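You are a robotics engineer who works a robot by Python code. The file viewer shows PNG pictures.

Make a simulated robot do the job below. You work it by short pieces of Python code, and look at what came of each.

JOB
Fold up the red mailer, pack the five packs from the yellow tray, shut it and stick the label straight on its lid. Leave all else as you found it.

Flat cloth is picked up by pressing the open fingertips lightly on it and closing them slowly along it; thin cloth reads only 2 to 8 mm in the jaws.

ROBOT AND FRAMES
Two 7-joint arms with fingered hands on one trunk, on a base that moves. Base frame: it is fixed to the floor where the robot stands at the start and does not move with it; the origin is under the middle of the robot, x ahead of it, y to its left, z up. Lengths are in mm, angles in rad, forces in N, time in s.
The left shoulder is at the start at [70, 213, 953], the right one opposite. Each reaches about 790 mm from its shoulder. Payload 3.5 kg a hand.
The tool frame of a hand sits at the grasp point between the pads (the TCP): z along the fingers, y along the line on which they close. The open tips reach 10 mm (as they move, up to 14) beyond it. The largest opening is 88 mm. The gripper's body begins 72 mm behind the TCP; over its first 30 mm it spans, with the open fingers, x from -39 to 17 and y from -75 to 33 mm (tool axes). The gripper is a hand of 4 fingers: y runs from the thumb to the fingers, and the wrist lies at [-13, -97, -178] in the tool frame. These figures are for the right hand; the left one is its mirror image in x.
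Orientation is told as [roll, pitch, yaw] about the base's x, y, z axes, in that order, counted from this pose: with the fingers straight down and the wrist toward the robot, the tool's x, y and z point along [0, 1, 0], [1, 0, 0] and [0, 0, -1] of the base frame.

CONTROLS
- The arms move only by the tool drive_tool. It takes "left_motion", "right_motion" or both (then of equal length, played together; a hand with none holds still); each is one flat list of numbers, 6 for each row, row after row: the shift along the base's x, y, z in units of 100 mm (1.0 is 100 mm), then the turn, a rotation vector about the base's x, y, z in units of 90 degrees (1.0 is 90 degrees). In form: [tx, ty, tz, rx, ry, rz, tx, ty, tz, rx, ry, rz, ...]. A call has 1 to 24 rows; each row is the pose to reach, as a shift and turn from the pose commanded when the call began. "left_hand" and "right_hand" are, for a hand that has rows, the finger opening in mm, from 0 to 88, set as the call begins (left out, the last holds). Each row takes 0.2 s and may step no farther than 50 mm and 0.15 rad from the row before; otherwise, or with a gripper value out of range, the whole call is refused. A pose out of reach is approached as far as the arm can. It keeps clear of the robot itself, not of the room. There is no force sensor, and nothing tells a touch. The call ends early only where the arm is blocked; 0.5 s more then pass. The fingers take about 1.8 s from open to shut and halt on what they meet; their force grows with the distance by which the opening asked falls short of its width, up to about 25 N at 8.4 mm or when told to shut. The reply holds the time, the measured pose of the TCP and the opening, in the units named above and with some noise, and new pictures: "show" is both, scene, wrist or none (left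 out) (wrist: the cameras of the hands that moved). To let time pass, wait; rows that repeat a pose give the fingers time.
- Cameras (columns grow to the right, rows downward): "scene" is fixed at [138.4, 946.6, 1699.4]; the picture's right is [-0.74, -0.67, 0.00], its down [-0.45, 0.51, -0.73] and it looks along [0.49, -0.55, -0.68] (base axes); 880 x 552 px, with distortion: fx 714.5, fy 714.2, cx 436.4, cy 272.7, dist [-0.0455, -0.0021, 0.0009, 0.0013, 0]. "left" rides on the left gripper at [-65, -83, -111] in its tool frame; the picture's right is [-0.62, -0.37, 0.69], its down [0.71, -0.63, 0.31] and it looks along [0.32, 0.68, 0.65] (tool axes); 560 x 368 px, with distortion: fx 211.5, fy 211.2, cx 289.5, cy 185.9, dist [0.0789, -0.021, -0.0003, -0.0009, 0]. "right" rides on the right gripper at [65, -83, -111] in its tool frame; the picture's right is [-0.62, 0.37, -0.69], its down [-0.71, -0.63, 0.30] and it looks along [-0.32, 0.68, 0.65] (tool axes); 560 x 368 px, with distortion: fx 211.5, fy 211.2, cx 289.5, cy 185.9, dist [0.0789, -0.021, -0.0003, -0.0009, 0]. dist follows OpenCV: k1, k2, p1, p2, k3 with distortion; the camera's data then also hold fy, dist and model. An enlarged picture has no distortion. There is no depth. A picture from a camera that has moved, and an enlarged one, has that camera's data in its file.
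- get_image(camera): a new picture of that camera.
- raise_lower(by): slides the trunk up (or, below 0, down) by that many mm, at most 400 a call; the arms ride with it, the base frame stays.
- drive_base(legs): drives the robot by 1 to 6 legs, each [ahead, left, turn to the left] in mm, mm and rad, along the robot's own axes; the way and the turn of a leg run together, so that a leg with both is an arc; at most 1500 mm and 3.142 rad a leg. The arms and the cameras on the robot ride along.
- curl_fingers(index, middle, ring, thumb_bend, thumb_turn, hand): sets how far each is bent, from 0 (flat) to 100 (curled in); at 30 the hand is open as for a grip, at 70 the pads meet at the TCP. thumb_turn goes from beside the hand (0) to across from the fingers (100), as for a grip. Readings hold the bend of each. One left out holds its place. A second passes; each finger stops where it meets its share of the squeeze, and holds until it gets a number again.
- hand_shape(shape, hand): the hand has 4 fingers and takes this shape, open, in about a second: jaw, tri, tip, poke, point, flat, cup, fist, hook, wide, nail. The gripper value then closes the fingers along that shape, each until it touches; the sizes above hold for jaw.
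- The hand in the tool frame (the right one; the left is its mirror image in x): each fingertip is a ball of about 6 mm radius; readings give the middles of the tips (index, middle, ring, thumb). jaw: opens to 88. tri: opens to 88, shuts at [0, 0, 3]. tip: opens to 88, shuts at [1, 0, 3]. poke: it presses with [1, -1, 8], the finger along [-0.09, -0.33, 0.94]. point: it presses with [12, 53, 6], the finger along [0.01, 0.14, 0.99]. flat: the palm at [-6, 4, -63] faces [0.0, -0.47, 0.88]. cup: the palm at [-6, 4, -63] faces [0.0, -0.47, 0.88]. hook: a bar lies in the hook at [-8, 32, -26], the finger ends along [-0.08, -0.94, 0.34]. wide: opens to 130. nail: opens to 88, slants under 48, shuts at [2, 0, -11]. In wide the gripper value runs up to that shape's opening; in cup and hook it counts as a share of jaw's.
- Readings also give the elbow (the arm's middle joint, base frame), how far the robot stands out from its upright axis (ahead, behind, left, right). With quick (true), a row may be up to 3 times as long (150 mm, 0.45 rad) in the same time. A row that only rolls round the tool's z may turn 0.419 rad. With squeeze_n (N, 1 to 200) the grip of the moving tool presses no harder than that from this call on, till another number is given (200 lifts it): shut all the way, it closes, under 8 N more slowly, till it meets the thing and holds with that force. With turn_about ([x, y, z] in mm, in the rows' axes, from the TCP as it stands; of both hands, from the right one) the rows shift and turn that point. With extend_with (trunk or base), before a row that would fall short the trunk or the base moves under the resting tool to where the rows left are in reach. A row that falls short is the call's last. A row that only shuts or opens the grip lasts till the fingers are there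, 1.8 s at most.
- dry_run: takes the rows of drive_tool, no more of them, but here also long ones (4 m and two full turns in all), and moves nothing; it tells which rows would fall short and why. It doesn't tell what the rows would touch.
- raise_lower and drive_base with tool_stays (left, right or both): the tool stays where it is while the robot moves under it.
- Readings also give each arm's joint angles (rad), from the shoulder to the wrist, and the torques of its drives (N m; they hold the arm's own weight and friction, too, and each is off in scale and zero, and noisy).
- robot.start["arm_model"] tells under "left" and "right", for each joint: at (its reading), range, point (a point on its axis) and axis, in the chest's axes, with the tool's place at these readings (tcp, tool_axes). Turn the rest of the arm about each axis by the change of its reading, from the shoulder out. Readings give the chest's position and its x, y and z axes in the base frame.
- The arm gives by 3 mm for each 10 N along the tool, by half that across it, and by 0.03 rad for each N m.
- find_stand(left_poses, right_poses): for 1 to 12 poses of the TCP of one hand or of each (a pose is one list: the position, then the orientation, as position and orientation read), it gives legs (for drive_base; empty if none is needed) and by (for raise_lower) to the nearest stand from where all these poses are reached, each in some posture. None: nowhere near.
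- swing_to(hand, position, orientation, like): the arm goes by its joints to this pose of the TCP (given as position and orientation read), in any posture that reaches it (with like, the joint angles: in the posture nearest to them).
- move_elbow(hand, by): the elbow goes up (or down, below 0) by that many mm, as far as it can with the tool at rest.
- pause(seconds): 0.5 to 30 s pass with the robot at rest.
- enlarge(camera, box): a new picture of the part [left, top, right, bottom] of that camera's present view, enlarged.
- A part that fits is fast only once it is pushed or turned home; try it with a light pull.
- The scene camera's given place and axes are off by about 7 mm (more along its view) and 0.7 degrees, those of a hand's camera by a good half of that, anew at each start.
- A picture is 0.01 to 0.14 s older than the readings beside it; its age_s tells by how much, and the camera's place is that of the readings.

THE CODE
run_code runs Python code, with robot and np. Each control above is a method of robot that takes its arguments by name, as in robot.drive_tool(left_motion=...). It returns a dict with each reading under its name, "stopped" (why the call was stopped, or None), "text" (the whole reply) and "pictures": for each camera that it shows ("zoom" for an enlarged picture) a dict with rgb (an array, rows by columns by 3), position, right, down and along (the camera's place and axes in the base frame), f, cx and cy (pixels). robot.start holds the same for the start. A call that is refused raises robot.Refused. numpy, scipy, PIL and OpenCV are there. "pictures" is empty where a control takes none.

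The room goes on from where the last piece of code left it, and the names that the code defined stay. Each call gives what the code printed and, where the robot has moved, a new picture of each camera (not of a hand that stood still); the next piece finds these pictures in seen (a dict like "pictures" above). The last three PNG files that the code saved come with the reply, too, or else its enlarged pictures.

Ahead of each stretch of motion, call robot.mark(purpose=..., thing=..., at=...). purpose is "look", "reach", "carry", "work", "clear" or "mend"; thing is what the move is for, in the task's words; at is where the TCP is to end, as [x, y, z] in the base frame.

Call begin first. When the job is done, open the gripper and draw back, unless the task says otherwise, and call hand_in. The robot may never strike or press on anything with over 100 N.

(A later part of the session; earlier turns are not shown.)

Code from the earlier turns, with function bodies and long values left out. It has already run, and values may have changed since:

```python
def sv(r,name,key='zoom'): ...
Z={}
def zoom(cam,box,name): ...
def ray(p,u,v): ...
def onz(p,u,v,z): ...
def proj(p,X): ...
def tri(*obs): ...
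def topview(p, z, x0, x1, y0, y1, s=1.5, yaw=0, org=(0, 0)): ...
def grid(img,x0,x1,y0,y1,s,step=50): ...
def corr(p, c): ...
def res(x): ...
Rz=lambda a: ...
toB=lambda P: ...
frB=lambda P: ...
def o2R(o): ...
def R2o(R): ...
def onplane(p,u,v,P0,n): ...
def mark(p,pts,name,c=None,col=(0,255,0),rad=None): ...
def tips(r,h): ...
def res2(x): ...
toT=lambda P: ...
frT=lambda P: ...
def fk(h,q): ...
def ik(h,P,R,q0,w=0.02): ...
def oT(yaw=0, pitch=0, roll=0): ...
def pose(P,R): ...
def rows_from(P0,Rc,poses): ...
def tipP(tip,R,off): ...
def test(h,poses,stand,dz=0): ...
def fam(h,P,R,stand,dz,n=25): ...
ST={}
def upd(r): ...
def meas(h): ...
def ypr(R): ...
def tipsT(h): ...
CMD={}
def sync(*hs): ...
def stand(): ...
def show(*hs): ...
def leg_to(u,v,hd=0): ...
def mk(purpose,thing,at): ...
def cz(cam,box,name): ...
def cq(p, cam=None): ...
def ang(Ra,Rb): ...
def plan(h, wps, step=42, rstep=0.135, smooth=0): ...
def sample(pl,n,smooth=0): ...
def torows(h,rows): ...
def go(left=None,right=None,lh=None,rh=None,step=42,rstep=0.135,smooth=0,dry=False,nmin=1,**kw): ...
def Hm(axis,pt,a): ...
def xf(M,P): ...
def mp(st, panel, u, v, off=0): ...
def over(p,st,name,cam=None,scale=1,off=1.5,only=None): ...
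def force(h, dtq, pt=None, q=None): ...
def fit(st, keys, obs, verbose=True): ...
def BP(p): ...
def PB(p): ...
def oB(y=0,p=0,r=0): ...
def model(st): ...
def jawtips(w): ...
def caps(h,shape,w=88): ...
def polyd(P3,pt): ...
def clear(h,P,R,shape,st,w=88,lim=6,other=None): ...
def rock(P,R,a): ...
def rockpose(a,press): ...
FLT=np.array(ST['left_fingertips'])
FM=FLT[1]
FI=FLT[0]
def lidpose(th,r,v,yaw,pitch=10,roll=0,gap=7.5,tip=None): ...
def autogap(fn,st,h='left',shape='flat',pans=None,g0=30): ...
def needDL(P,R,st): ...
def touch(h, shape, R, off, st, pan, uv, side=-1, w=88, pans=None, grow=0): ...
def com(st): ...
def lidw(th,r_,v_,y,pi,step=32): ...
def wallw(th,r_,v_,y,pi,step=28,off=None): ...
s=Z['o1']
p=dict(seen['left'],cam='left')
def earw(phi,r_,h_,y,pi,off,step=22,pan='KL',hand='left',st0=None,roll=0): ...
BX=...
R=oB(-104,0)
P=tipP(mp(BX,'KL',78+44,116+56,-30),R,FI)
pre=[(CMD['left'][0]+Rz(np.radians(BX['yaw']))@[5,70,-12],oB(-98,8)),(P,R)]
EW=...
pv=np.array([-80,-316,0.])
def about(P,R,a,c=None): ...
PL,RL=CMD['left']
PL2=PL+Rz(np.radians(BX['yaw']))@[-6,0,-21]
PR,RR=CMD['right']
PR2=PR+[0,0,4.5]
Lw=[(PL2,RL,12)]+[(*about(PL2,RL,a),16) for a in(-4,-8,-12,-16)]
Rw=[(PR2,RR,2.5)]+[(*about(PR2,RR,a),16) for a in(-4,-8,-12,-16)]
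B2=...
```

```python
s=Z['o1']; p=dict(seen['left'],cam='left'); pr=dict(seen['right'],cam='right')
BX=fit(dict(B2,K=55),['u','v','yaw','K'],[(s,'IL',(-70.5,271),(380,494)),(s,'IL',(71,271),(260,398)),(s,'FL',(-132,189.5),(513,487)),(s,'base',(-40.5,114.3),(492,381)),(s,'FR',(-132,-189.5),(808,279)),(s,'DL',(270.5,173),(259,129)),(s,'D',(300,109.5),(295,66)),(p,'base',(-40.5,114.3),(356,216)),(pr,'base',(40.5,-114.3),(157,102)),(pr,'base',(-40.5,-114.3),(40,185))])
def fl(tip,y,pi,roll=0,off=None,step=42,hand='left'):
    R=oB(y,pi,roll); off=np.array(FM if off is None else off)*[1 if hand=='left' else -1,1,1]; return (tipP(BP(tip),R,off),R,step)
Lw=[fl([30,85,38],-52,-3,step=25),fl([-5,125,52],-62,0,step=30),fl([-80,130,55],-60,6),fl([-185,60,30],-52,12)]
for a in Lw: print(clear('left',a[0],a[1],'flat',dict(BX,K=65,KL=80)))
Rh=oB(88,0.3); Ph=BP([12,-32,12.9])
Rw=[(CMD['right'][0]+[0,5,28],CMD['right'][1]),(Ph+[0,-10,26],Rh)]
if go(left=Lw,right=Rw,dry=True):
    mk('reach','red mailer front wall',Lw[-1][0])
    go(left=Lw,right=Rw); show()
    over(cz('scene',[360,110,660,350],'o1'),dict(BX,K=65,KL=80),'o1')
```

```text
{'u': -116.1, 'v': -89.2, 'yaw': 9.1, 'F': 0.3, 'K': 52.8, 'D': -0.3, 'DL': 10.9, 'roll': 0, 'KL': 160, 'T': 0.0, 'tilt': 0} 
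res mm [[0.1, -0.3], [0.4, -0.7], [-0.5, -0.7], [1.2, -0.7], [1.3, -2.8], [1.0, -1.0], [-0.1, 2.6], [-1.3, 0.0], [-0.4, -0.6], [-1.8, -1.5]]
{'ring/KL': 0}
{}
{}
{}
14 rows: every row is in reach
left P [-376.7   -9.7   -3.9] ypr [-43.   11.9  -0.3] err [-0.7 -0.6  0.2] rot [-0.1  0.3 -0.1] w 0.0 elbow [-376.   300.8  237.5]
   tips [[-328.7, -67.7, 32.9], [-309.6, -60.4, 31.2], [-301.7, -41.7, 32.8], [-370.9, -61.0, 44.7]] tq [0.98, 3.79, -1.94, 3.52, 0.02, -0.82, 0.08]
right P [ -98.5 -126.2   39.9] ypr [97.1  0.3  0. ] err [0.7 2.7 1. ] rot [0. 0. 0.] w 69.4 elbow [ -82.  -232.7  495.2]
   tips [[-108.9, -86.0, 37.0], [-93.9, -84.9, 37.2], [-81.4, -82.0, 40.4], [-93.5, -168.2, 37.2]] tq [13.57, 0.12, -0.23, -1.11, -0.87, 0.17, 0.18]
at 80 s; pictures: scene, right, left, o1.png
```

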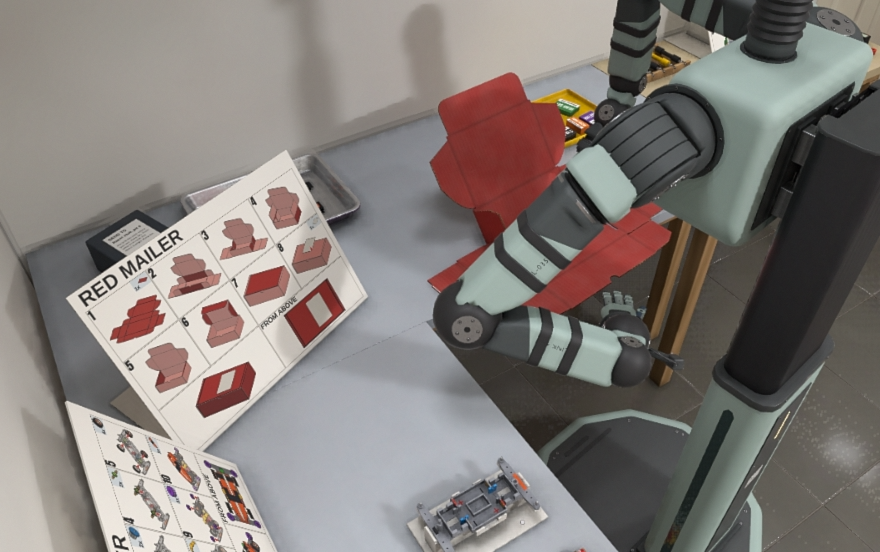

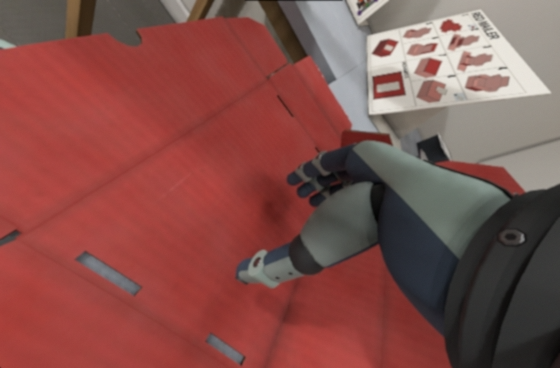

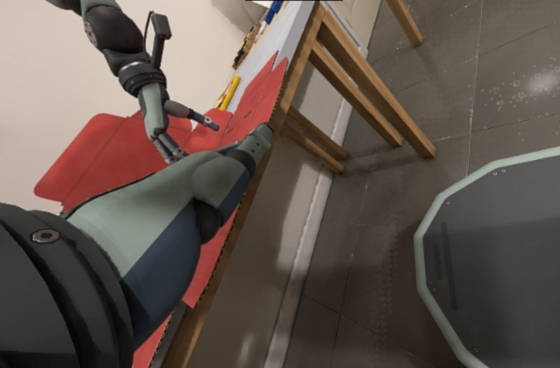

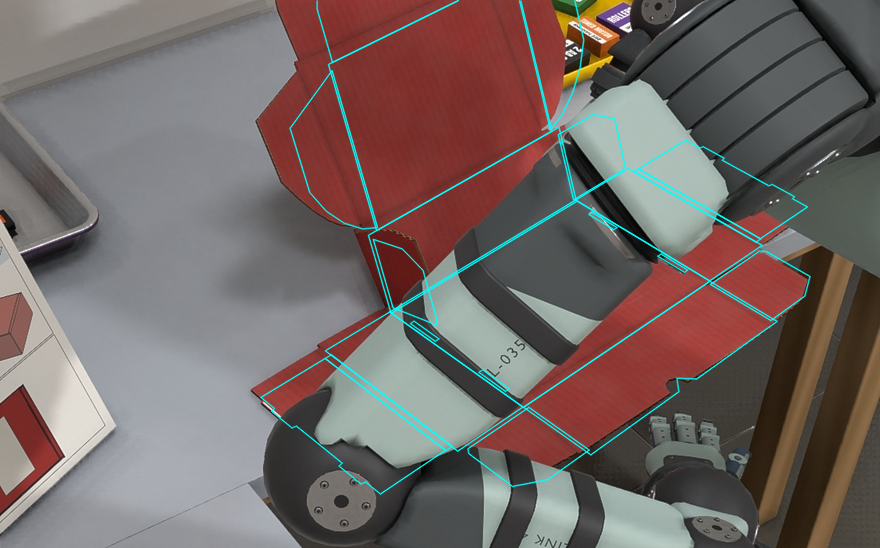

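```python
s=Z['o1']; p=dict(seen['left'],cam='left'); pr=dict(seen['right'],cam='right')
s2=cz('scene',[420,60,600,260],'z1')
BX=fit(dict(BX,K=56,KL=95),['u','v','yaw','K','KL','D'],[(s,'IL',(71,271),(251,391)),(s,'OL',(78,194),(317,345)),(s,'FR',(-132,-189.5),(808,275)),(s,'F',(-149.3,11.5),(669,392)),(s,'DL',(270.5,173),(256,121)),(s,'D',(300,109.5),(295,60)),(s,'KL',(146,164),(397,229)),(s,'KL',(131.5,189.5),(418,240)),(s,'K',(152,119),(355,231)),(pr,'base',(40.5,-114.3),(225,349)),(pr,'base',(-40.5,-114.3),(108,273)),(pr,'base',(-40.5,114.3),(285,106)),(pr,'F',(-149.3,11.5),(138,29))])
over(s2,BX,'z1'); over(pr,BX,'o2',None,1.6); print(ST['t'])
```

```text
{'u': -112.6, 'v': -87.0, 'yaw': 7.4, 'F': 0.3, 'K': 54.3, 'D': -2.0, 'DL': 10.9, 'roll': 0, 'KL': 94.3, 'T': 0.0, 'tilt': 0} 
res mm [[0.6, -1.5], [0.9, -0.6], [-0.6, 4.0], [0.5, -0.0], [1.6, -0.1], [-0.3, 2.8], [-2.2, -0.7], [1.7, 1.0], [-0.9, -1.3], [1.3, 0.3], [1.5, 0.8], [-0.1, 0.4], [-1.2, 0.2]]
80.5
at 80 s; pictures: z1.png, o2.png
```

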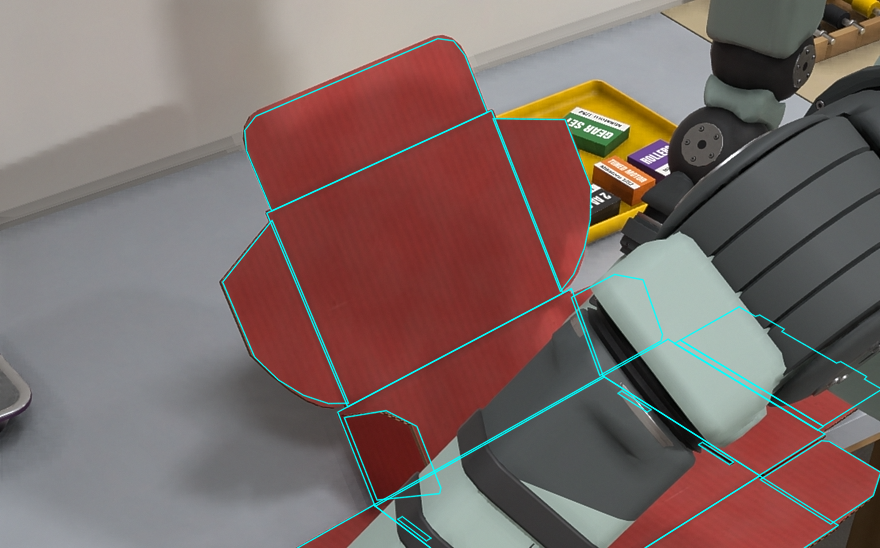

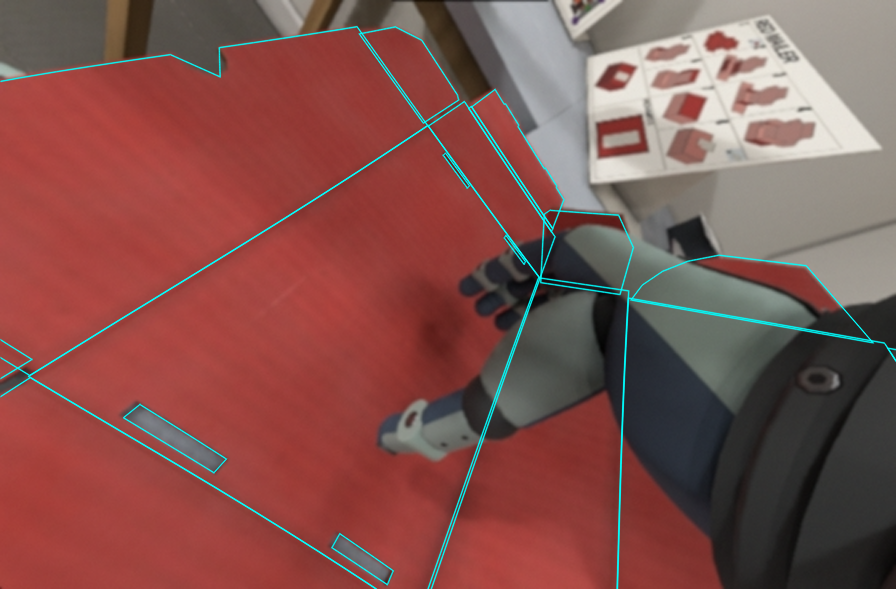

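```python
Rh=oB(88,0.3); Ph=BP([12,-32,12.9])
def frw(th,r_,v_,y,pi,step=18):
    R=oB(y,pi); st=dict(BX,F=th); P,b=touch('left','flat',R,FM,st,'F',(-78-r_,v_),pans=('F','FL'))
    print(th,b[1],round(b[0],1),clear('left',P,R,'flat',st,other=(Ph,Rh,'right','jaw',70)),PB(P+R@FM)); return (P,R,step)
FW=[frw(0,46,30,-48,14),frw(20,48,30,-48,14),frw(40,51,30,-48,12),frw(60,54,30,-48,8),frw(80,56,30,-50,3),frw(100,56,30,-52,-3),frw(120,56,30,-54,-10),frw(132,56,30,-55,-14,10),frw(141,56,30,-55,-16,8)]
print({k:v for k,v in clear('right',Ph,Rh,'jaw',dict(BX,F=141,K=80),w=70,lim=15).items() if 'base' not in k and 'table' not in k})
pre=[(FW[0][0]+Rz(np.radians(BX['yaw']))@[-45,15,-2],FW[0][1]),(FW[0][0]+[0,0,-6],FW[0][1],25)]
go(left=pre+FW,dry=True)
```

```text
0 ring 29.8 {'middle/F': 3, 'ring/F': 0} [-124.    30.   -27.5]
20 ring 18.1 {'middle/F': 5, 'ring/F': 0} [-129.3   30.     1.7]
40 ring 15.3 {'ring/F': 0} [-126.9   30.    23.3]
60 ring 16.9 {'ring/F': 0} [-119.6   30.    40.6]
80 ring 17.7 {'ring/F': 0} [-105.1   30.    54.4]
100 ring 17.0 {'ring/F': 0} [-85.   30.   60.4]
120 ring 14.6 {'ring/F': 0} [-62.7  30.   58.1]
132 ring 12.4 {'middle/F': 5, 'ring/F': 0} [-49.8  30.   52.2]
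141 ring 10.4 {'middle/F': 3, 'ring/F': 0} [-41.   30.   45.6]
{}
16 rows: every row is in reach
at 80 s; pictures: scene
```

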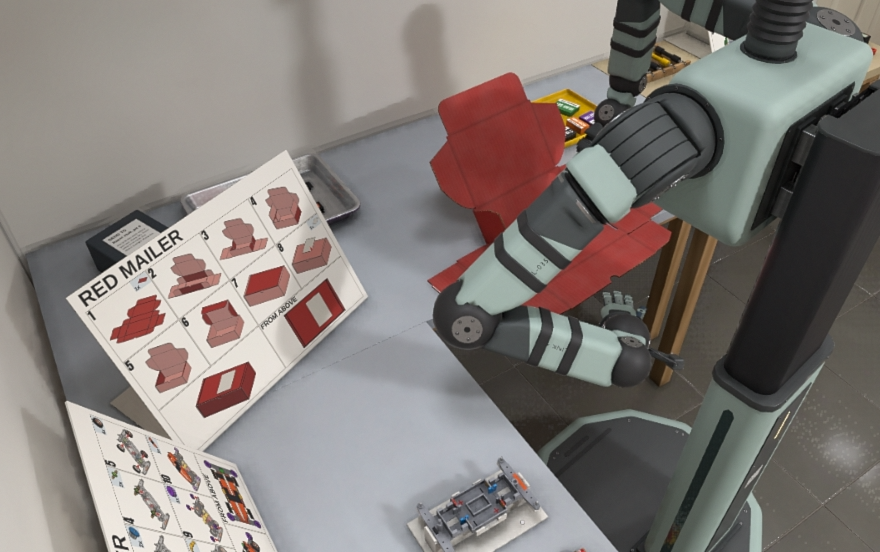

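```python
FW=[frw(0,48,22,-24,14),frw(20,50,22,-24,14),frw(40,53,22,-24,12),frw(60,56,22,-24,8),frw(80,57,22,-26,3),frw(100,57,22,-28,-3),frw(120,57,22,-30,-9),frw(132,57,22,-32,-13,10),frw(141,57,22,-32,-15,8)]
pre=[(FW[0][0]+Rz(np.radians(BX['yaw']))@[-42,12,-2],FW[0][1]),(FW[0][0]+[0,0,-6],FW[0][1],25)]
Rw=[(Ph+[0,0,4],Rh),(Ph-[0,0,7.5],Rh,4)]
if go(left=pre+FW,dry=True):
    mk('reach','red mailer front wall',pre[-1][0])
    go(left=pre,right=Rw); show('right')
    mk('work','red mailer front wall',FW[-1][0])
    go(left=FW[1:]); show()
    over(dict(robot.get_image(camera='right')['pictures']['right'],cam='right'),dict(BX,F=135),'o2',None,1.6)
```

```text
0 ring 20.1 {'index/F': 5, 'middle/F': 1, 'ring/F': 0} [-126.    22.   -17.8]
20 ring 11.2 {'index/F': 6, 'middle/F': 2, 'ring/F': 0} [-128.8   22.     8.9]
40 ring 10.3 {'middle/F': 3, 'ring/F': 0} [-125.2   22.    28.5]
60 ring 10.1 {'middle/F': 3, 'ring/F': 0} [-114.8   22.    45.7]
80 ring 10.2 {'middle/F': 3, 'ring/F': 0} [-97.9  22.   56.7]
100 ring 9.7 {'middle/F': 2, 'ring/F': 0} [-77.6  22.   60.1]
120 ring 8.4 {'middle/F': 1, 'ring/F': 0} [-56.8  22.   55.9]
132 middle 7.5 {'middle/F': 0, 'ring/F': 0} [-45.4  22.   49.7]
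141 middle 7.5 {'middle/F': 0, 'ring/F': 1} [-38.4  22.   44. ]
16 rows: left hand would fall short: row 7, 8, 9, 10, 11, 12, 13, 14, 15, 16 (row 7: joint 5, 7 at its end (1 is at the shoulder); short by 14.0 mm and 0.0 rad; another posture of the arm reaches the last pose; with extend_with the robot looks for a place from which the rows are in reach)
at 80 s; pictures: scene
```

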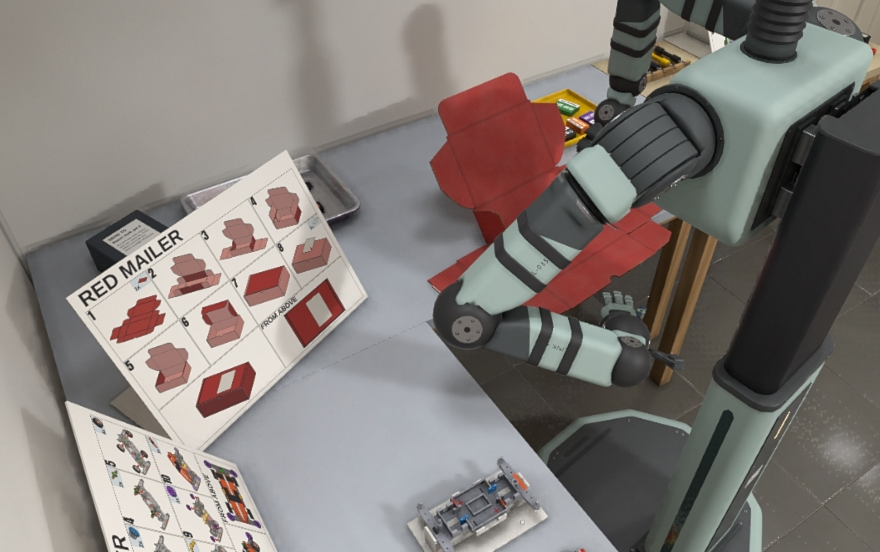

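```python
import io,contextlib
print(ST['left_joint angles'])
def mkFW(y0,y1,v_=22):
    with contextlib.redirect_stdout(io.StringIO()):
        FW=[frw(th,r_,v_,y0+(y1-y0)*f,pi,st_) for th,r_,f,pi,st_ in[(0,48,0,14,18),(20,50,0,14,18),(40,53,0,12,18),(60,56,.1,8,18),(80,57,.3,3,18),(100,57,.6,-3,18),(120,57,.9,-9,18),(132,57,1,-13,10),(141,57,1,-15,8)]]
    pre=[(FW[0][0]+Rz(np.radians(BX['yaw']))@[-42,12,-2],FW[0][1]),(FW[0][0]+[0,0,-6],FW[0][1],25)]
    return pre,FW
for y0,y1,v_ in[(-30,-35,22),(-36,-38,22),(-42,-42,22),(-30,-35,-25),(-24,-28,-40)]:
    pre,FW=mkFW(y0,y1,v_); print(y0,y1,v_); go(left=pre+FW,dry=True)
```

```text
[0.518, 0.773, 0.438, 2.251, -1.386, 0.351, -3.018]
-30 -35 22
16 rows: left hand would fall short: row 7, 8, 9, 10, 11, 12, 13, 14, 15, 16 (row 7: joint 5, 7 at its end (1 is at the shoulder); short by 10.0 mm and 0.0 rad; another posture of the arm reaches the last pose; with extend_with the robot looks for a place from which the rows are in reach)
-36 -38 22
15 rows: left hand would fall short: row 7, 8, 9, 10, 11, 12, 13, 14, 15 (row 7: joint 5, 7 at its end (1 is at the shoulder); short by 10.0 mm and 0.017 rad; another posture of the arm reaches the last pose; with extend_with the robot looks for a place from which the rows are in reach)
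-42 -42 22
15 rows: left hand would fall short: row 8, 9, 10, 11, 12, 13, 14, 15 (row 8: joint 5, 7 at its end (1 is at the shoulder); short by 8.0 mm and 0.017 rad; another posture of the arm reaches the last pose; with extend_with the robot looks for a place from which the rows are in reach)
-30 -35 -25
16 rows: left hand would fall short: row 4, 5, 6, 7, 8, 9, 10, 11, 12, 13, 14, 15, 16 (row 4: the arm would meet the robot's body; short by 22.0 mm and 0.0 rad; another posture of the arm reaches the last pose; with extend_with the robot looks for a place from which the rows are in reach)
-24 -28 -40
16 rows: left hand would fall short: row 1, 2, 3, 4, 5, 6, 7, 8, 9, 10, 11, 12, 13, 14, 15, 16 (row 1: joint 5, 7 at its end (1 is at the shoulder); short by 12.0 mm and 0.052 rad; another posture of the arm reaches the last pose; with extend_with the robot looks for a place from which the rows are in reach)
at 80 s; pictures: scene
```

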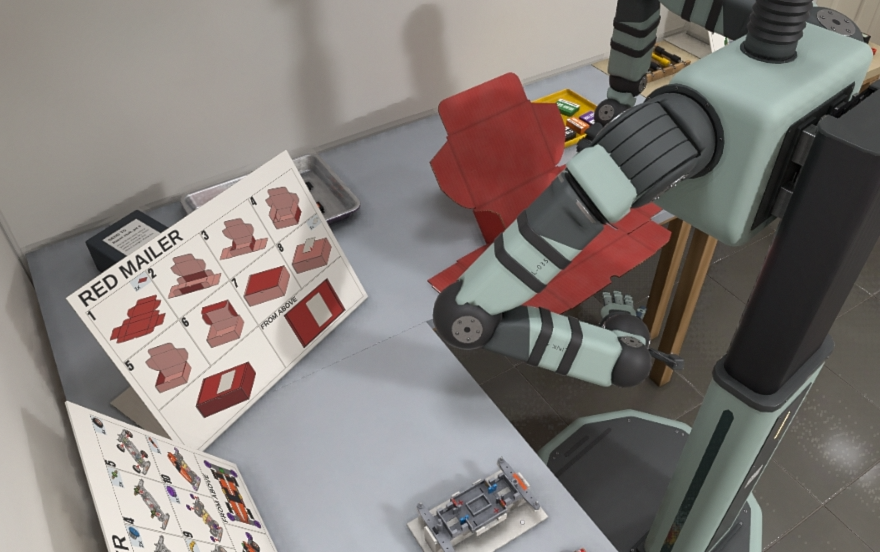

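```python
with contextlib.redirect_stdout(io.StringIO()):
    FW=[frw(0,46,30,-48,14),frw(20,48,30,-48,14),frw(40,51,30,-48,12),frw(60,54,30,-48,8),frw(80,56,30,-50,3),frw(100,57,30,-52,-3),frw(120,58,30,-54,-10),frw(132,58,30,-55,-14,10),frw(142,58,30,-55,-16,8)]
pre=[(FW[0][0]+Rz(np.radians(BX['yaw']))@[-45,15,-2],FW[0][1]),(FW[0][0]+[0,0,-6],FW[0][1],25)]
if go(left=pre+FW,dry=True):
    mk('reach','red mailer front wall',pre[-1][0])
    go(left=pre,right=Rw); show()
    if go(left=FW[1:],dry=True):
        mk('work','red mailer front wall',FW[-1][0])
        go(left=FW[1:]); show(); print(ST['left_fingertips'],ST['left_joint angles'])
        over(dict(robot.get_image(camera='right')['pictures']['right'],cam='right'),dict(BX,F=135),'o2',None,1.6)
```

```text
16 rows: every row is in reach
left P [-308.3  -24.6  -70.6] ypr [-40.5  14.1   0.1] err [-0.2  2.  -0.1] rot [-0.  -0.1  0.1] w 0.0 elbow [-344.7  278.9  231.2]
   tips [[-259.2, -79.7, -31.0], [-240.4, -71.6, -32.2], [-233.4, -52.6, -30.8], [-302.0, -74.6, -20.8]] tq [2.01, 2.54, -0.14, 3.17, -0.37, -0.56, -0.03]
right P [ -97.4 -115.4   13.2] ypr [95.1  1.  -0.1] err [-0.8  1.8  7.8] rot [ 0.7 -0.1 -0.3] w 69.8 elbow [ -79.3 -233.1  464.7]
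   tips [[-106.3, -74.8, 10.8], [-92.0, -74.3, 11.1], [-78.7, -71.8, 14.2], [-94.0, -157.6, 10.1]] tq [8.62, -1.05, -1.67, -0.79, 1.32, 0.1, -0.06]
12 rows: every row is in reach
left P [-225.6   -4.6   56.7] ypr [-48.1 -16.   -0.2] err [-3.3 -2.4  1.4] rot [-0.1  0.1 -0.5] w 0.0 elbow [-146.4  177.3  491.7]
   tips [[-177.4, -73.1, 54.3], [-158.9, -66.2, 48.7], [-145.7, -52.9, 55.5], [-212.4, -69.7, 81.3]] tq [10.28, 0.76, 1.68, -0.58, 0.1, 1.24, 0.23]
right P [ -97.  -115.2   13.9] ypr [95.1  1.  -0.1] err [-0.4  1.9  8.5] rot [ 0.7 -0.  -0.3] w 66.7 elbow [ -80.6 -230.8  466.6]
   tips [[-106.0, -74.7, 11.5], [-91.6, -72.8, 11.6], [-78.3, -71.7, 14.9], [-93.2, -155.9, 11.0]] tq [8.42, -1.36, -0.95, -0.64, 1.11, -0.03, -0.09]
[[-9.9, 80.6, -20.6], [8.5, 89.1, -17.2], [27.1, 86.2, -23.5], [-33.8, 48.3, -39.3]] [1.826, 0.182, 0.51, 2.4, 0.279, 0.703, -0.92]
at 85 s; pictures: scene, right, left, o2.png
```

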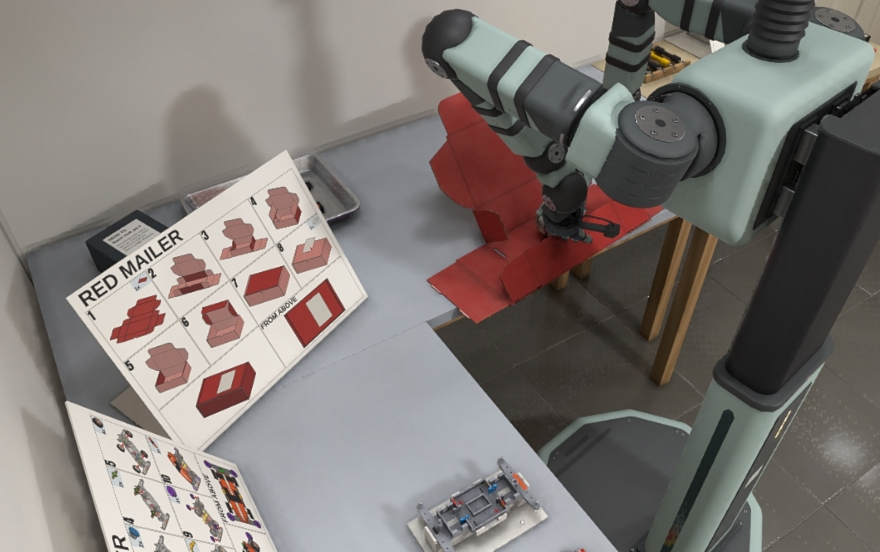

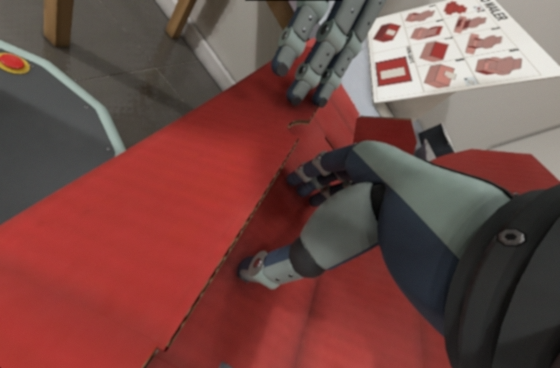

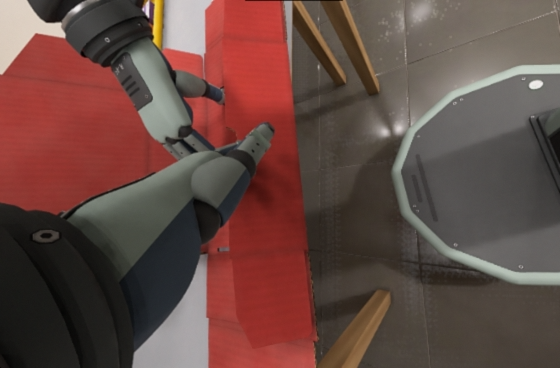

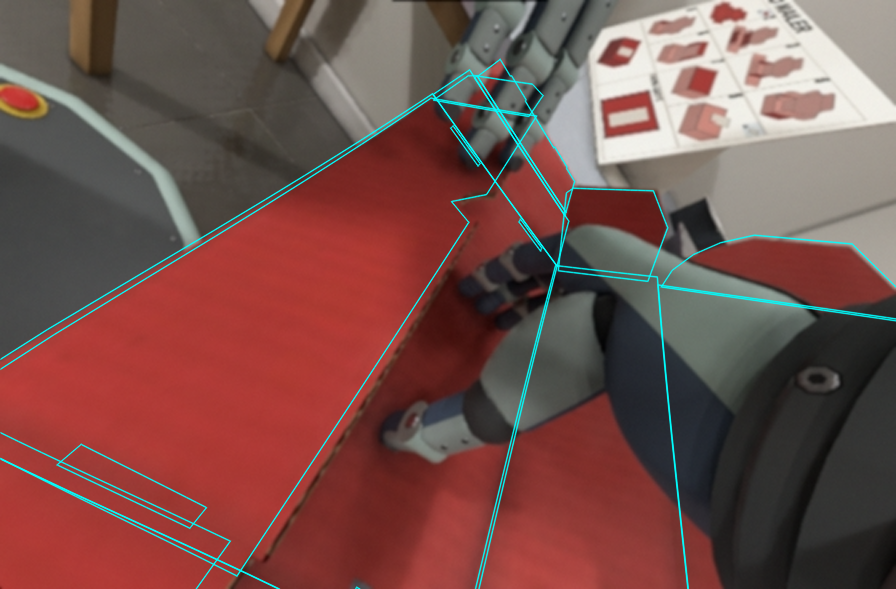

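```python
with contextlib.redirect_stdout(io.StringIO()):
    BW=[frw(122,57,34,-55,-10,16),frw(100,55,48,-56,-3,22),frw(78,52,75,-56,3,30),frw(56,44,120,-52,8,36)]
BW.append(fl([-128,172,22],-48,8,off=FLT[2]))
for a in BW[-2:]: print(clear('left',a[0],a[1],'flat',dict(BX,F=64)))
if go(left=BW,dry=True):
    mk('reach','red mailer left front ear',BW[-1][0])
    go(left=BW); show('left')
    over(dict(robot.get_image(camera='right')['pictures']['right'],cam='right'),dict(BX,F=74),'o2',None,1.6)
    over(cz('scene',[400,150,680,350],'o1'),dict(BX,F=74),'o1')
```

```text
{'ring/FL': 6}
{}
7 rows: every row is in reach
left P [-339.1   97.9  -10.5] ypr [-40.5   8.4   0. ] err [ 0.5  0.3 -0.9] rot [-0.2 -0.3  0.1] w 0.0 elbow [-388.7  370.5  347.5]
   tips [[-287.1, 40.6, 21.6], [-268.4, 48.8, 19.5], [-262.9, 69.6, 20.0], [-329.0, 44.9, 35.4]] tq [2.19, 4.34, -1.37, 2.83, -0.26, -0.55, 0.07]
at 88 s; pictures: scene, left, o2.png, o1.png
```

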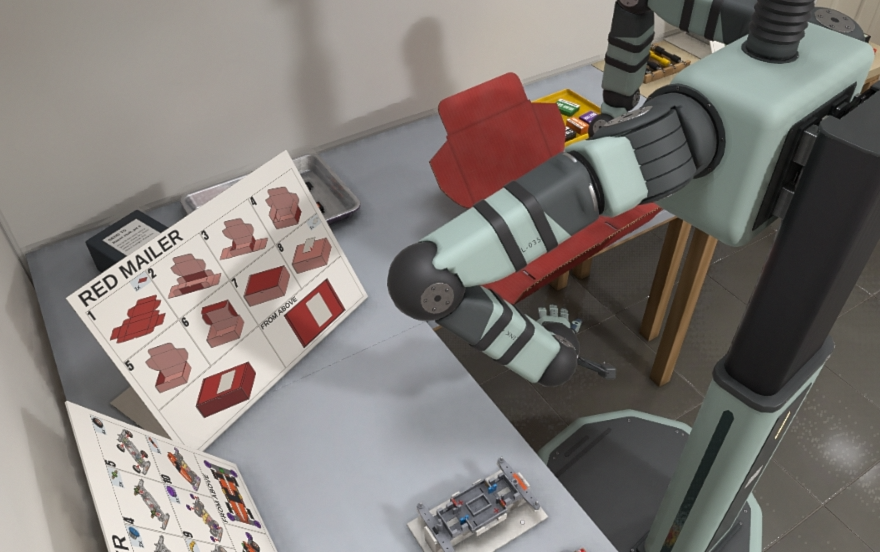

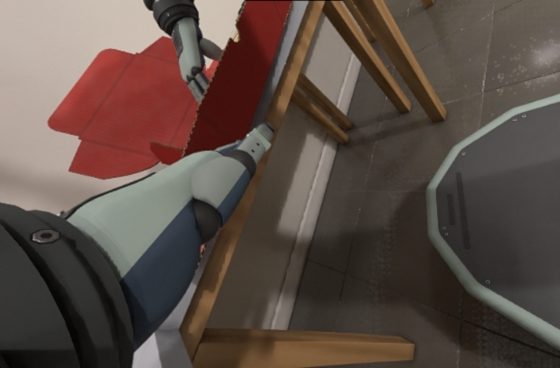

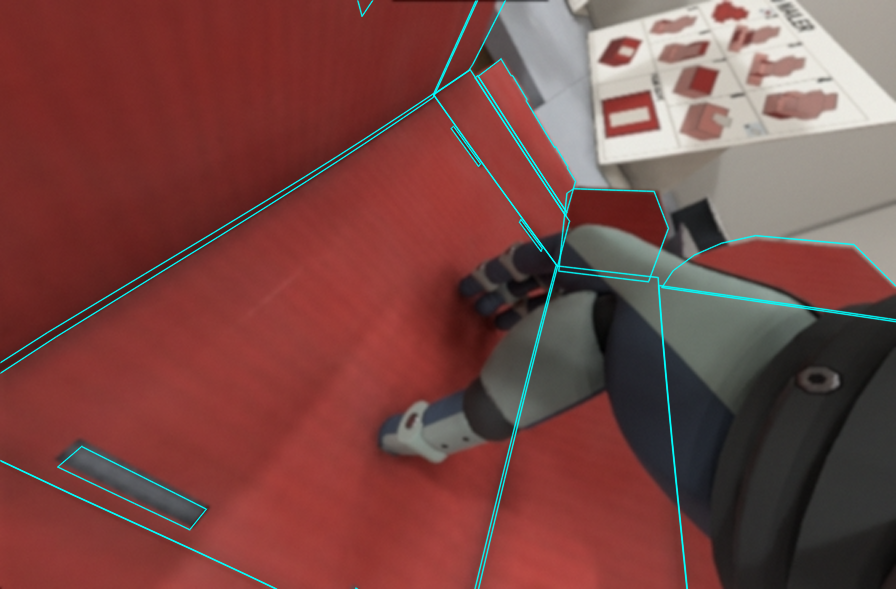

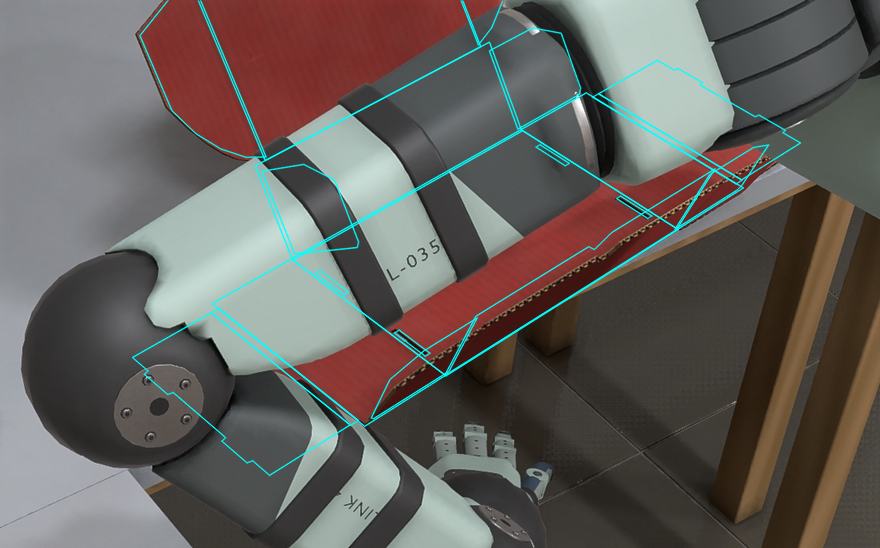

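```python
s=Z['o1']; p=dict(seen['left'],cam='left')
BX=fit(dict(BX,F=64),['F'],[(s,'F',(-149.3,119),(481,336)),(s,'FL',(-132,189.5),(396,390)),(s,'F',(-149.3,11.5),(613,257)),(p,'F',(-149.3,11.5),(230,39))])
FR_=FLT[2]
EW=[earw(0,58,32,-48,6,FR_,pan='FL'),earw(25,58,32,-54,3,FR_,pan='FL'),earw(50,58,30,-64,0,FM,pan='FL'),earw(75,58,28,-82,-4,FM,pan='FL'),earw(100,58,26,-102,-8,FM,pan='FL'),earw(122,60,24,-118,-12,FM,pan='FL'),earw(140,58,24,-128,-14,FI,pan='FL'),earw(152,58,24,-134,-15,FI,pan='FL')]
print(clear('left',EW[-1][0],EW[-1][1],'flat',dict(BX,FL=152),lim=15,other=(*meas('right'),'right','jaw',70)))
go(left=EW,dry=True)
```

```text
{'u': -112.6, 'v': -87.0, 'yaw': 7.4, 'F': 64.1, 'K': 54.3, 'D': -2.0, 'DL': 10.9, 'roll': 0, 'KL': 94.3, 'T': 0.0, 'tilt': 0} 
res mm [[4.4, -3.9], [1.8, 0.1], [-8.3, 1.8], [2.6, -4.5]]
0 ring 7.5 {'ring/FL': 0} [-98.7 174.   27.8]
25 ring 7.5 {'middle/FL': 4, 'ring/FL': 0} [-76.  171.7  38.8]
50 middle 7.5 {'middle/FL': 0, 'ring/FL': 2} [-55.5 159.   46.6]
75 middle 7.5 {'middle/FL': 0, 'ring/FL': 4} [-41.6 138.3  51.1]
100 middle 7.5 {'middle/FL': 0} [-36.8 113.3  51.2]
122 middle 7.5 {'middle/FL': 0} [-39.1  90.6  47.9]
140 middle 12.7 {'middle/FL': 0} [-46.2  79.7  44.4]
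152 middle 10.4 {'index/FL': 3, 'middle/FL': 0} [-55.7  69.7  39.8]
{'index/FL': 3, 'middle/FL': 0}
15 rows: every row is in reach
at 88 s; pictures: scene
```

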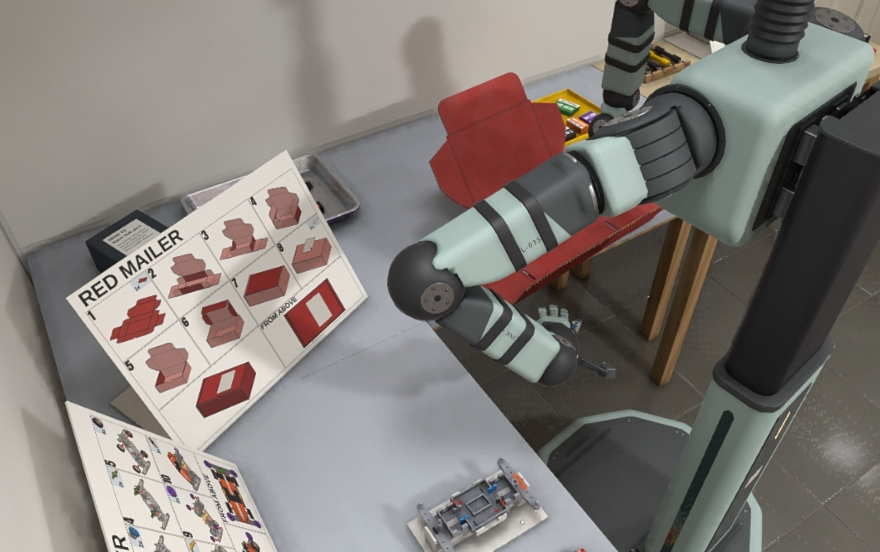

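```python
EW=EW[:6]+[earw(138,58,24,-126,-14,FM,pan='FL'),earw(150,58,24,-132,-15,FM,pan='FL',step=12)]
def ontop(tip,y,pi,st,pans,hand='left',step=20):
    P,R,_=fl(tip,y,pi,hand=hand)
    for i in range(80):
        c=[v for k,v in clear(hand,P,R,'flat',st,lim=8).items() if k.split('/')[1] in pans]
        if c and min(c)<=0: break
        P=P-[0,0,max(1,min(c)) if c else 6]
    print(clear(hand,P,R,'flat',st,lim=8,other=(*meas('right'),'right','jaw',70) if hand=='left' else None),PB(P+R@FM)); return (P,R,step)
st=dict(BX,FL=78)
KW=[ontop([54,92,130],-90,18,dict(st,K=54),('KL',)),ontop([40,92,130],-90,18,dict(st,K=67),('KL',),step=10),ontop([24,92,130],-90,18,dict(st,K=81),('KL',),step=10)]
out=[fl([-38,100,50],-118,-8,step=25),fl([-22,140,70],-104,2),fl([10,128,108],-94,14),(KW[0][0]+[0,0,10],KW[0][1],30)]
for a in out: print(clear('left',a[0],a[1],'flat',st,lim=8))
if go(left=EW+out+KW,dry=True):
    mk('work','red mailer left front ear',EW[-1][0])
    go(left=EW); show('left')
    over(cz('scene',[400,150,680,350],'o1'),dict(BX,FL=150),'o1')
```

```text
138 middle 7.5 {'middle/FL': 0} [-48.6  77.9  43.3]
150 middle 7.5 {'index/FL': 4, 'middle/FL': 0} [-56.6  69.5  39.4]
{'middle/KL': 0, 'ring/KL': 2} [54. 92. 89.]
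{'index/KL': 8, 'middle/KL': 3, 'ring/KL': 0} [40. 92. 84.]
{'middle/KL': 7, 'ring/KL': 0} [24. 92. 78.]
{'index/FL': -7, 'middle/FL': 2}
{'middle/FL': 5}
{}
{}
27 rows: every row is in reach
left P [-134.4   53.5   47.5] ypr [-124.6  -15.     0. ] err [-0.1 -0.7  0.4] rot [-0.  0.  0.] w 0.0 elbow [-159.5  203.   505.8]
   tips [[-189.7, -9.4, 46.6], [-179.4, -27.9, 41.1], [-159.1, -31.6, 45.6], [-194.4, 25.9, 73.0]] tq [11.21, 0.21, 2.87, -0.38, -0.33, -0.42, 0.05]
at 91 s; pictures: scene, left, o1.png
```

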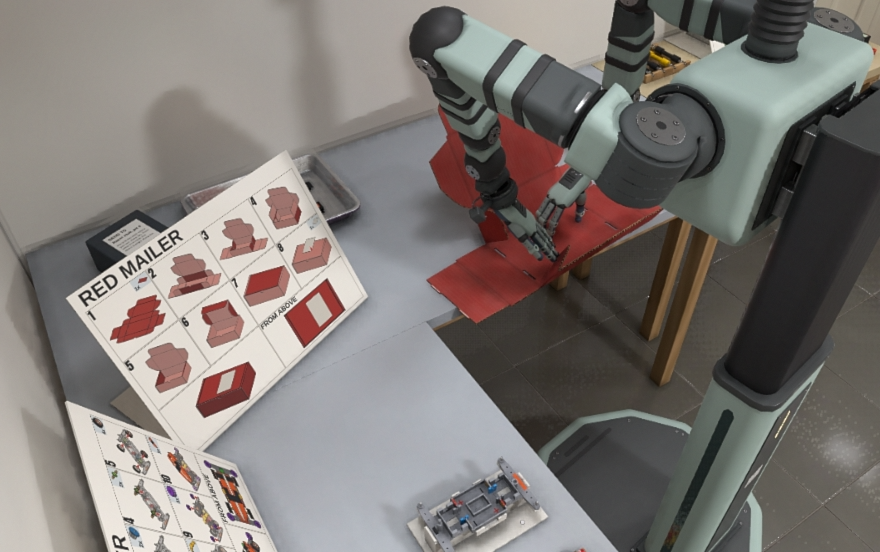

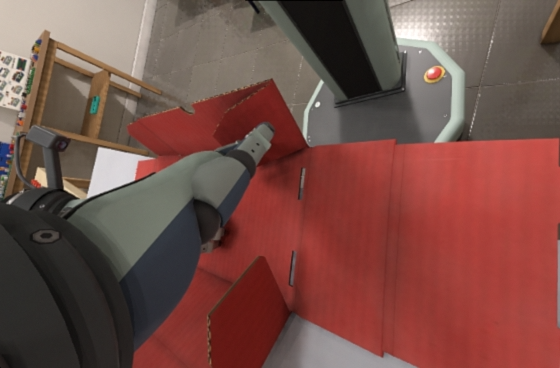

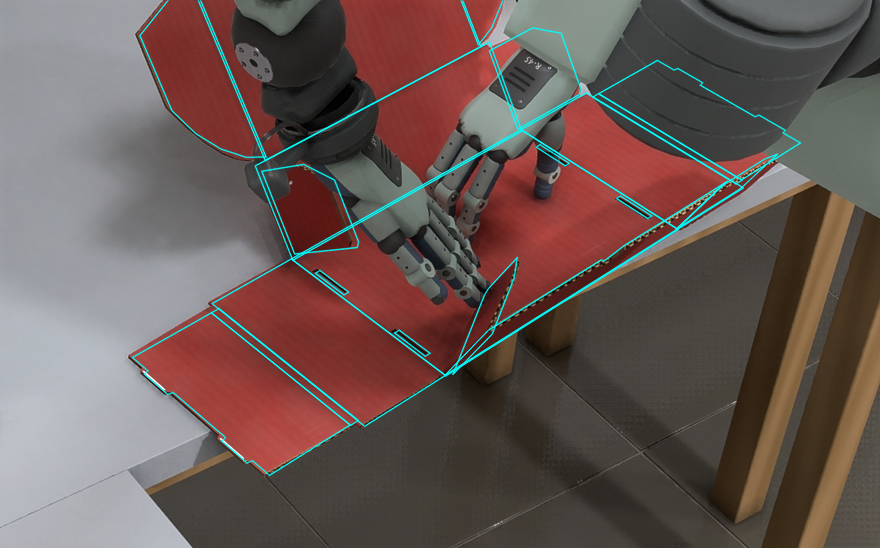

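```python
with contextlib.redirect_stdout(io.StringIO()):
    out=[earw(122,58,24,-120,-12,FM,pan='FL'),earw(98,58,26,-108,-6,FM,pan='FL',step=28),earw(66,60,30,-98,2,FM,pan='FL',step=32)]
out+=[fl([-12,150,85],-94,10),fl([25,120,110],-92,16),(KW[0][0]+[0,0,10],KW[0][1],30)]
for a in out[2:]: print(clear('left',a[0],a[1],'flat',st,lim=8))
if go(left=out+KW,dry=True):
    mk('work','red mailer back wall',KW[-1][0])
    go(left=out+KW); show('left')
    over(cz('scene',[400,130,680,330],'o1'),dict(BX,FL=78,K=81),'o1')
```

```text
{}
{}
{}
{}
13 rows: every row is in reach
left P [-121.1   87.2   36.1] ypr [-82.4  18.2  -0.1] err [-0.9  2.   0.7] rot [-0.2  0.   0.2] w 0.0 elbow [-259.2  336.4  420.2]
   tips [[-121.7, 16.4, 80.9], [-101.6, 9.1, 80.2], [-84.3, 19.8, 81.6], [-150.1, 49.5, 88.6]] tq [9.16, 0.01, 3.55, -0.12, -0.54, -0.44, 0.05]
at 94 s; pictures: scene, left, o1.png
```

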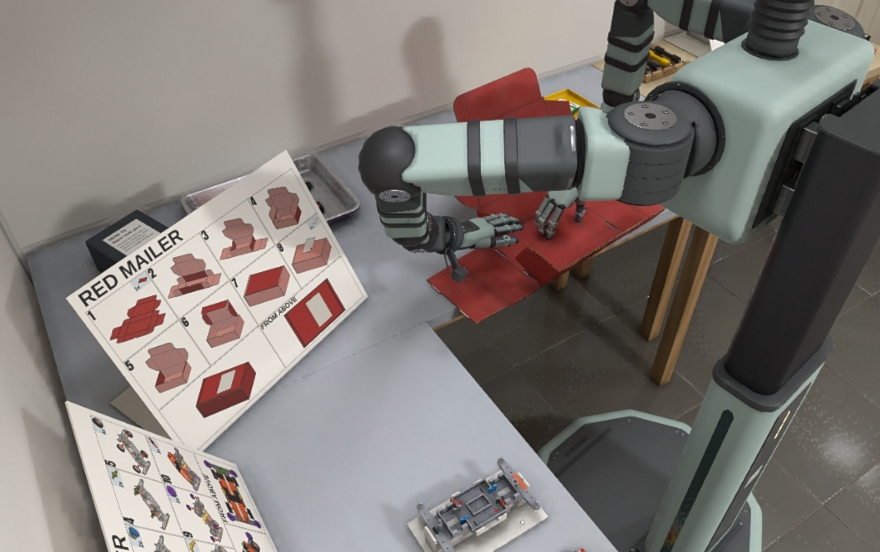

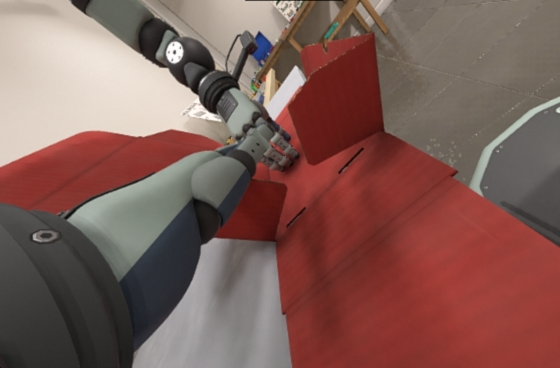

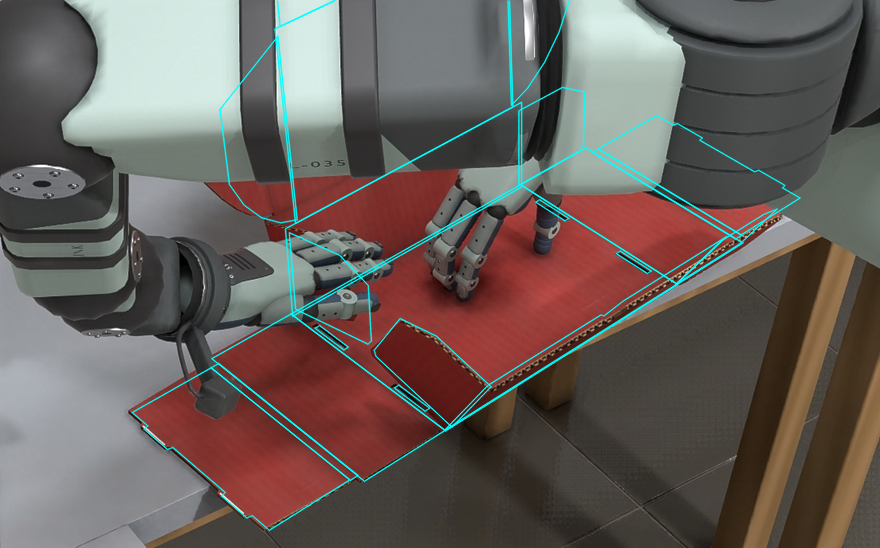

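```python
p=dict(seen['left'],cam='left'); sc1=dict(seen['scene'],cam='scene'); pr=dict(robot.get_image(camera='right')['pictures']['right'],cam='right')
BX=fit(dict(BX,FL=78,K=66,KL=115),['K','KL','F','FL'],[(p,'KL',(83,188),(287,185)),(sc1,'T',(358,100),(456,99)),(sc1,'T',(358,-100),(531,68)),(p,'FL',(-83,188),(312,165)),(p,'FL',(-132,189.5),(288,106)),(p,'F',(-149.3,119),(374,33))])
over(p,BX,'o3',None,1.6); over(pr,BX,'o2',None,1.6)
```

```text
{'u': -112.6, 'v': -87.0, 'yaw': 7.4, 'F': 61.3, 'K': 65.6, 'D': -2.0, 'DL': 10.9, 'roll': 0, 'KL': 89.6, 'T': 0.0, 'tilt': 0, 'FL': 75.6} 
res mm [[0.7, -0.2], [-2.7, 7.7], [2.9, 3.7], [0.3, -0.7], [0.2, 0.6], [-0.7, -1.6]]
at 94 s; pictures: o3.png, o2.png
```

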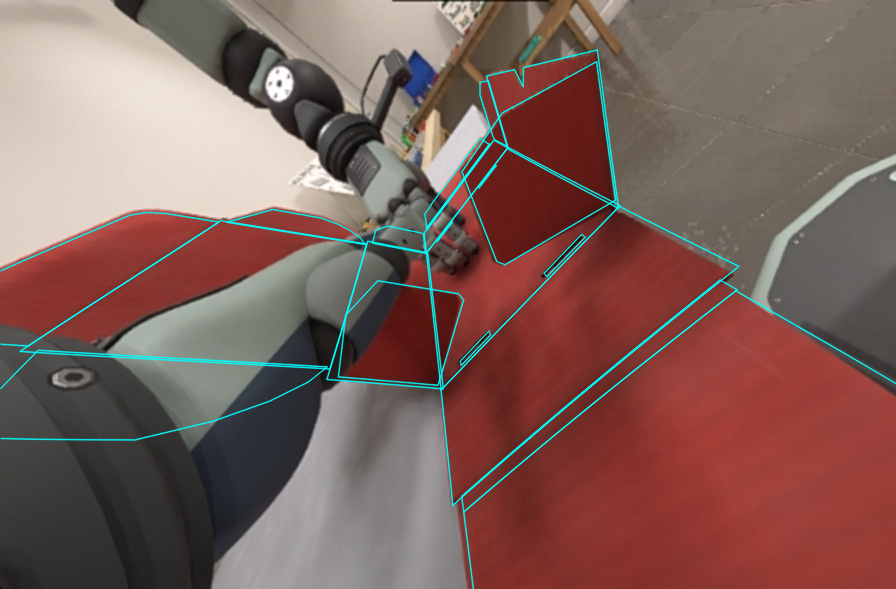

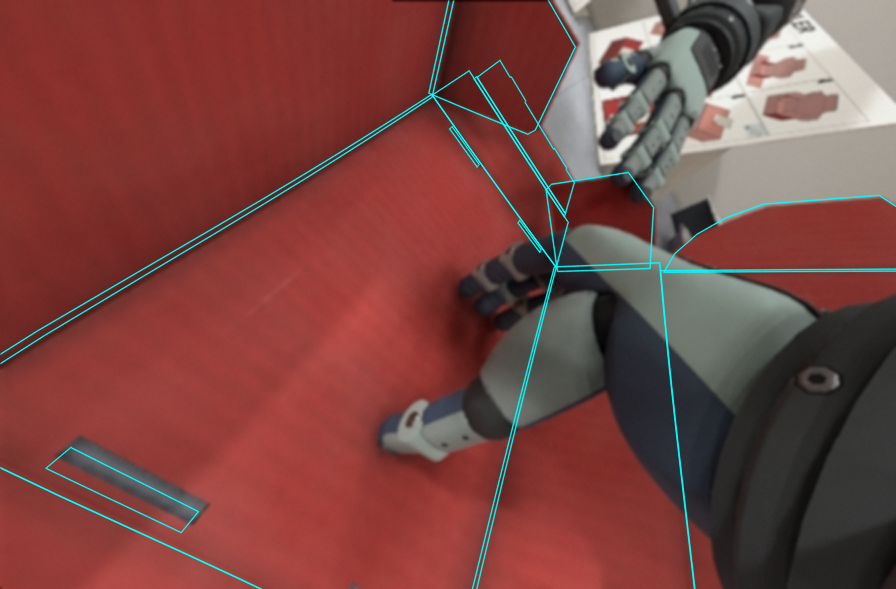

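```python
BX.update(K=65,F=62,FL=76,KL=90,D=-1)
Lw=[fl([26,105,104],-90,18,step=30),fl([10,185,95],-82,18),fl([-70,215,55],-62,20),fl([-92,200,22],-52,22)]
for a in Lw: print(clear('left',a[0],a[1],'flat',BX,lim=10))
if go(left=Lw,dry=True):
    mk('reach','red mailer left side wall',Lw[-1][0])
    go(left=Lw,smooth=1); upd(robot.hand_shape(shape='wide',hand='left')); upd(robot.pause(seconds=0.5)); show('left'); print(ST['left_fingertips'],ST['left_joint angles'],PB(tipsT('left')))
    over(cz('scene',[400,130,680,330],'o1'),BX,'o1')
```

```text
{}
{}
{}
{}
7 rows: every row is in reach
left P [-289.1  148.   -27.1] ypr [-44.4  21.9  -0.2] err [ 1.6  1.5 -1. ] rot [-0.1  0.2  0.1] w 130.0 elbow [-379.7  370.6  351.9]
   tips [[-249.3, 101.4, 11.6], [-238.7, 111.5, 9.0], [-229.1, 122.9, 13.1], [-339.7, 197.2, -41.5]] tq [2.67, 4.34, -0.85, 1.4, -0.57, -0.54, 0.01]
[[-5.5, 71.1, -13.1], [9.1, 70.6, -10.5], [24.0, 71.1, -14.8], [-0.4, -70.9, -13.0]] [0.99, 1.154, 0.333, 1.864, -1.002, -0.204, -2.353] [[-111.3  204.5   11.6]
 [ -99.5  213.1    9. ]
 [ -88.5  223.2   13.1]
 [-188.6  311.1  -41.5]]
at 97 s; pictures: scene, left, o1.png
```

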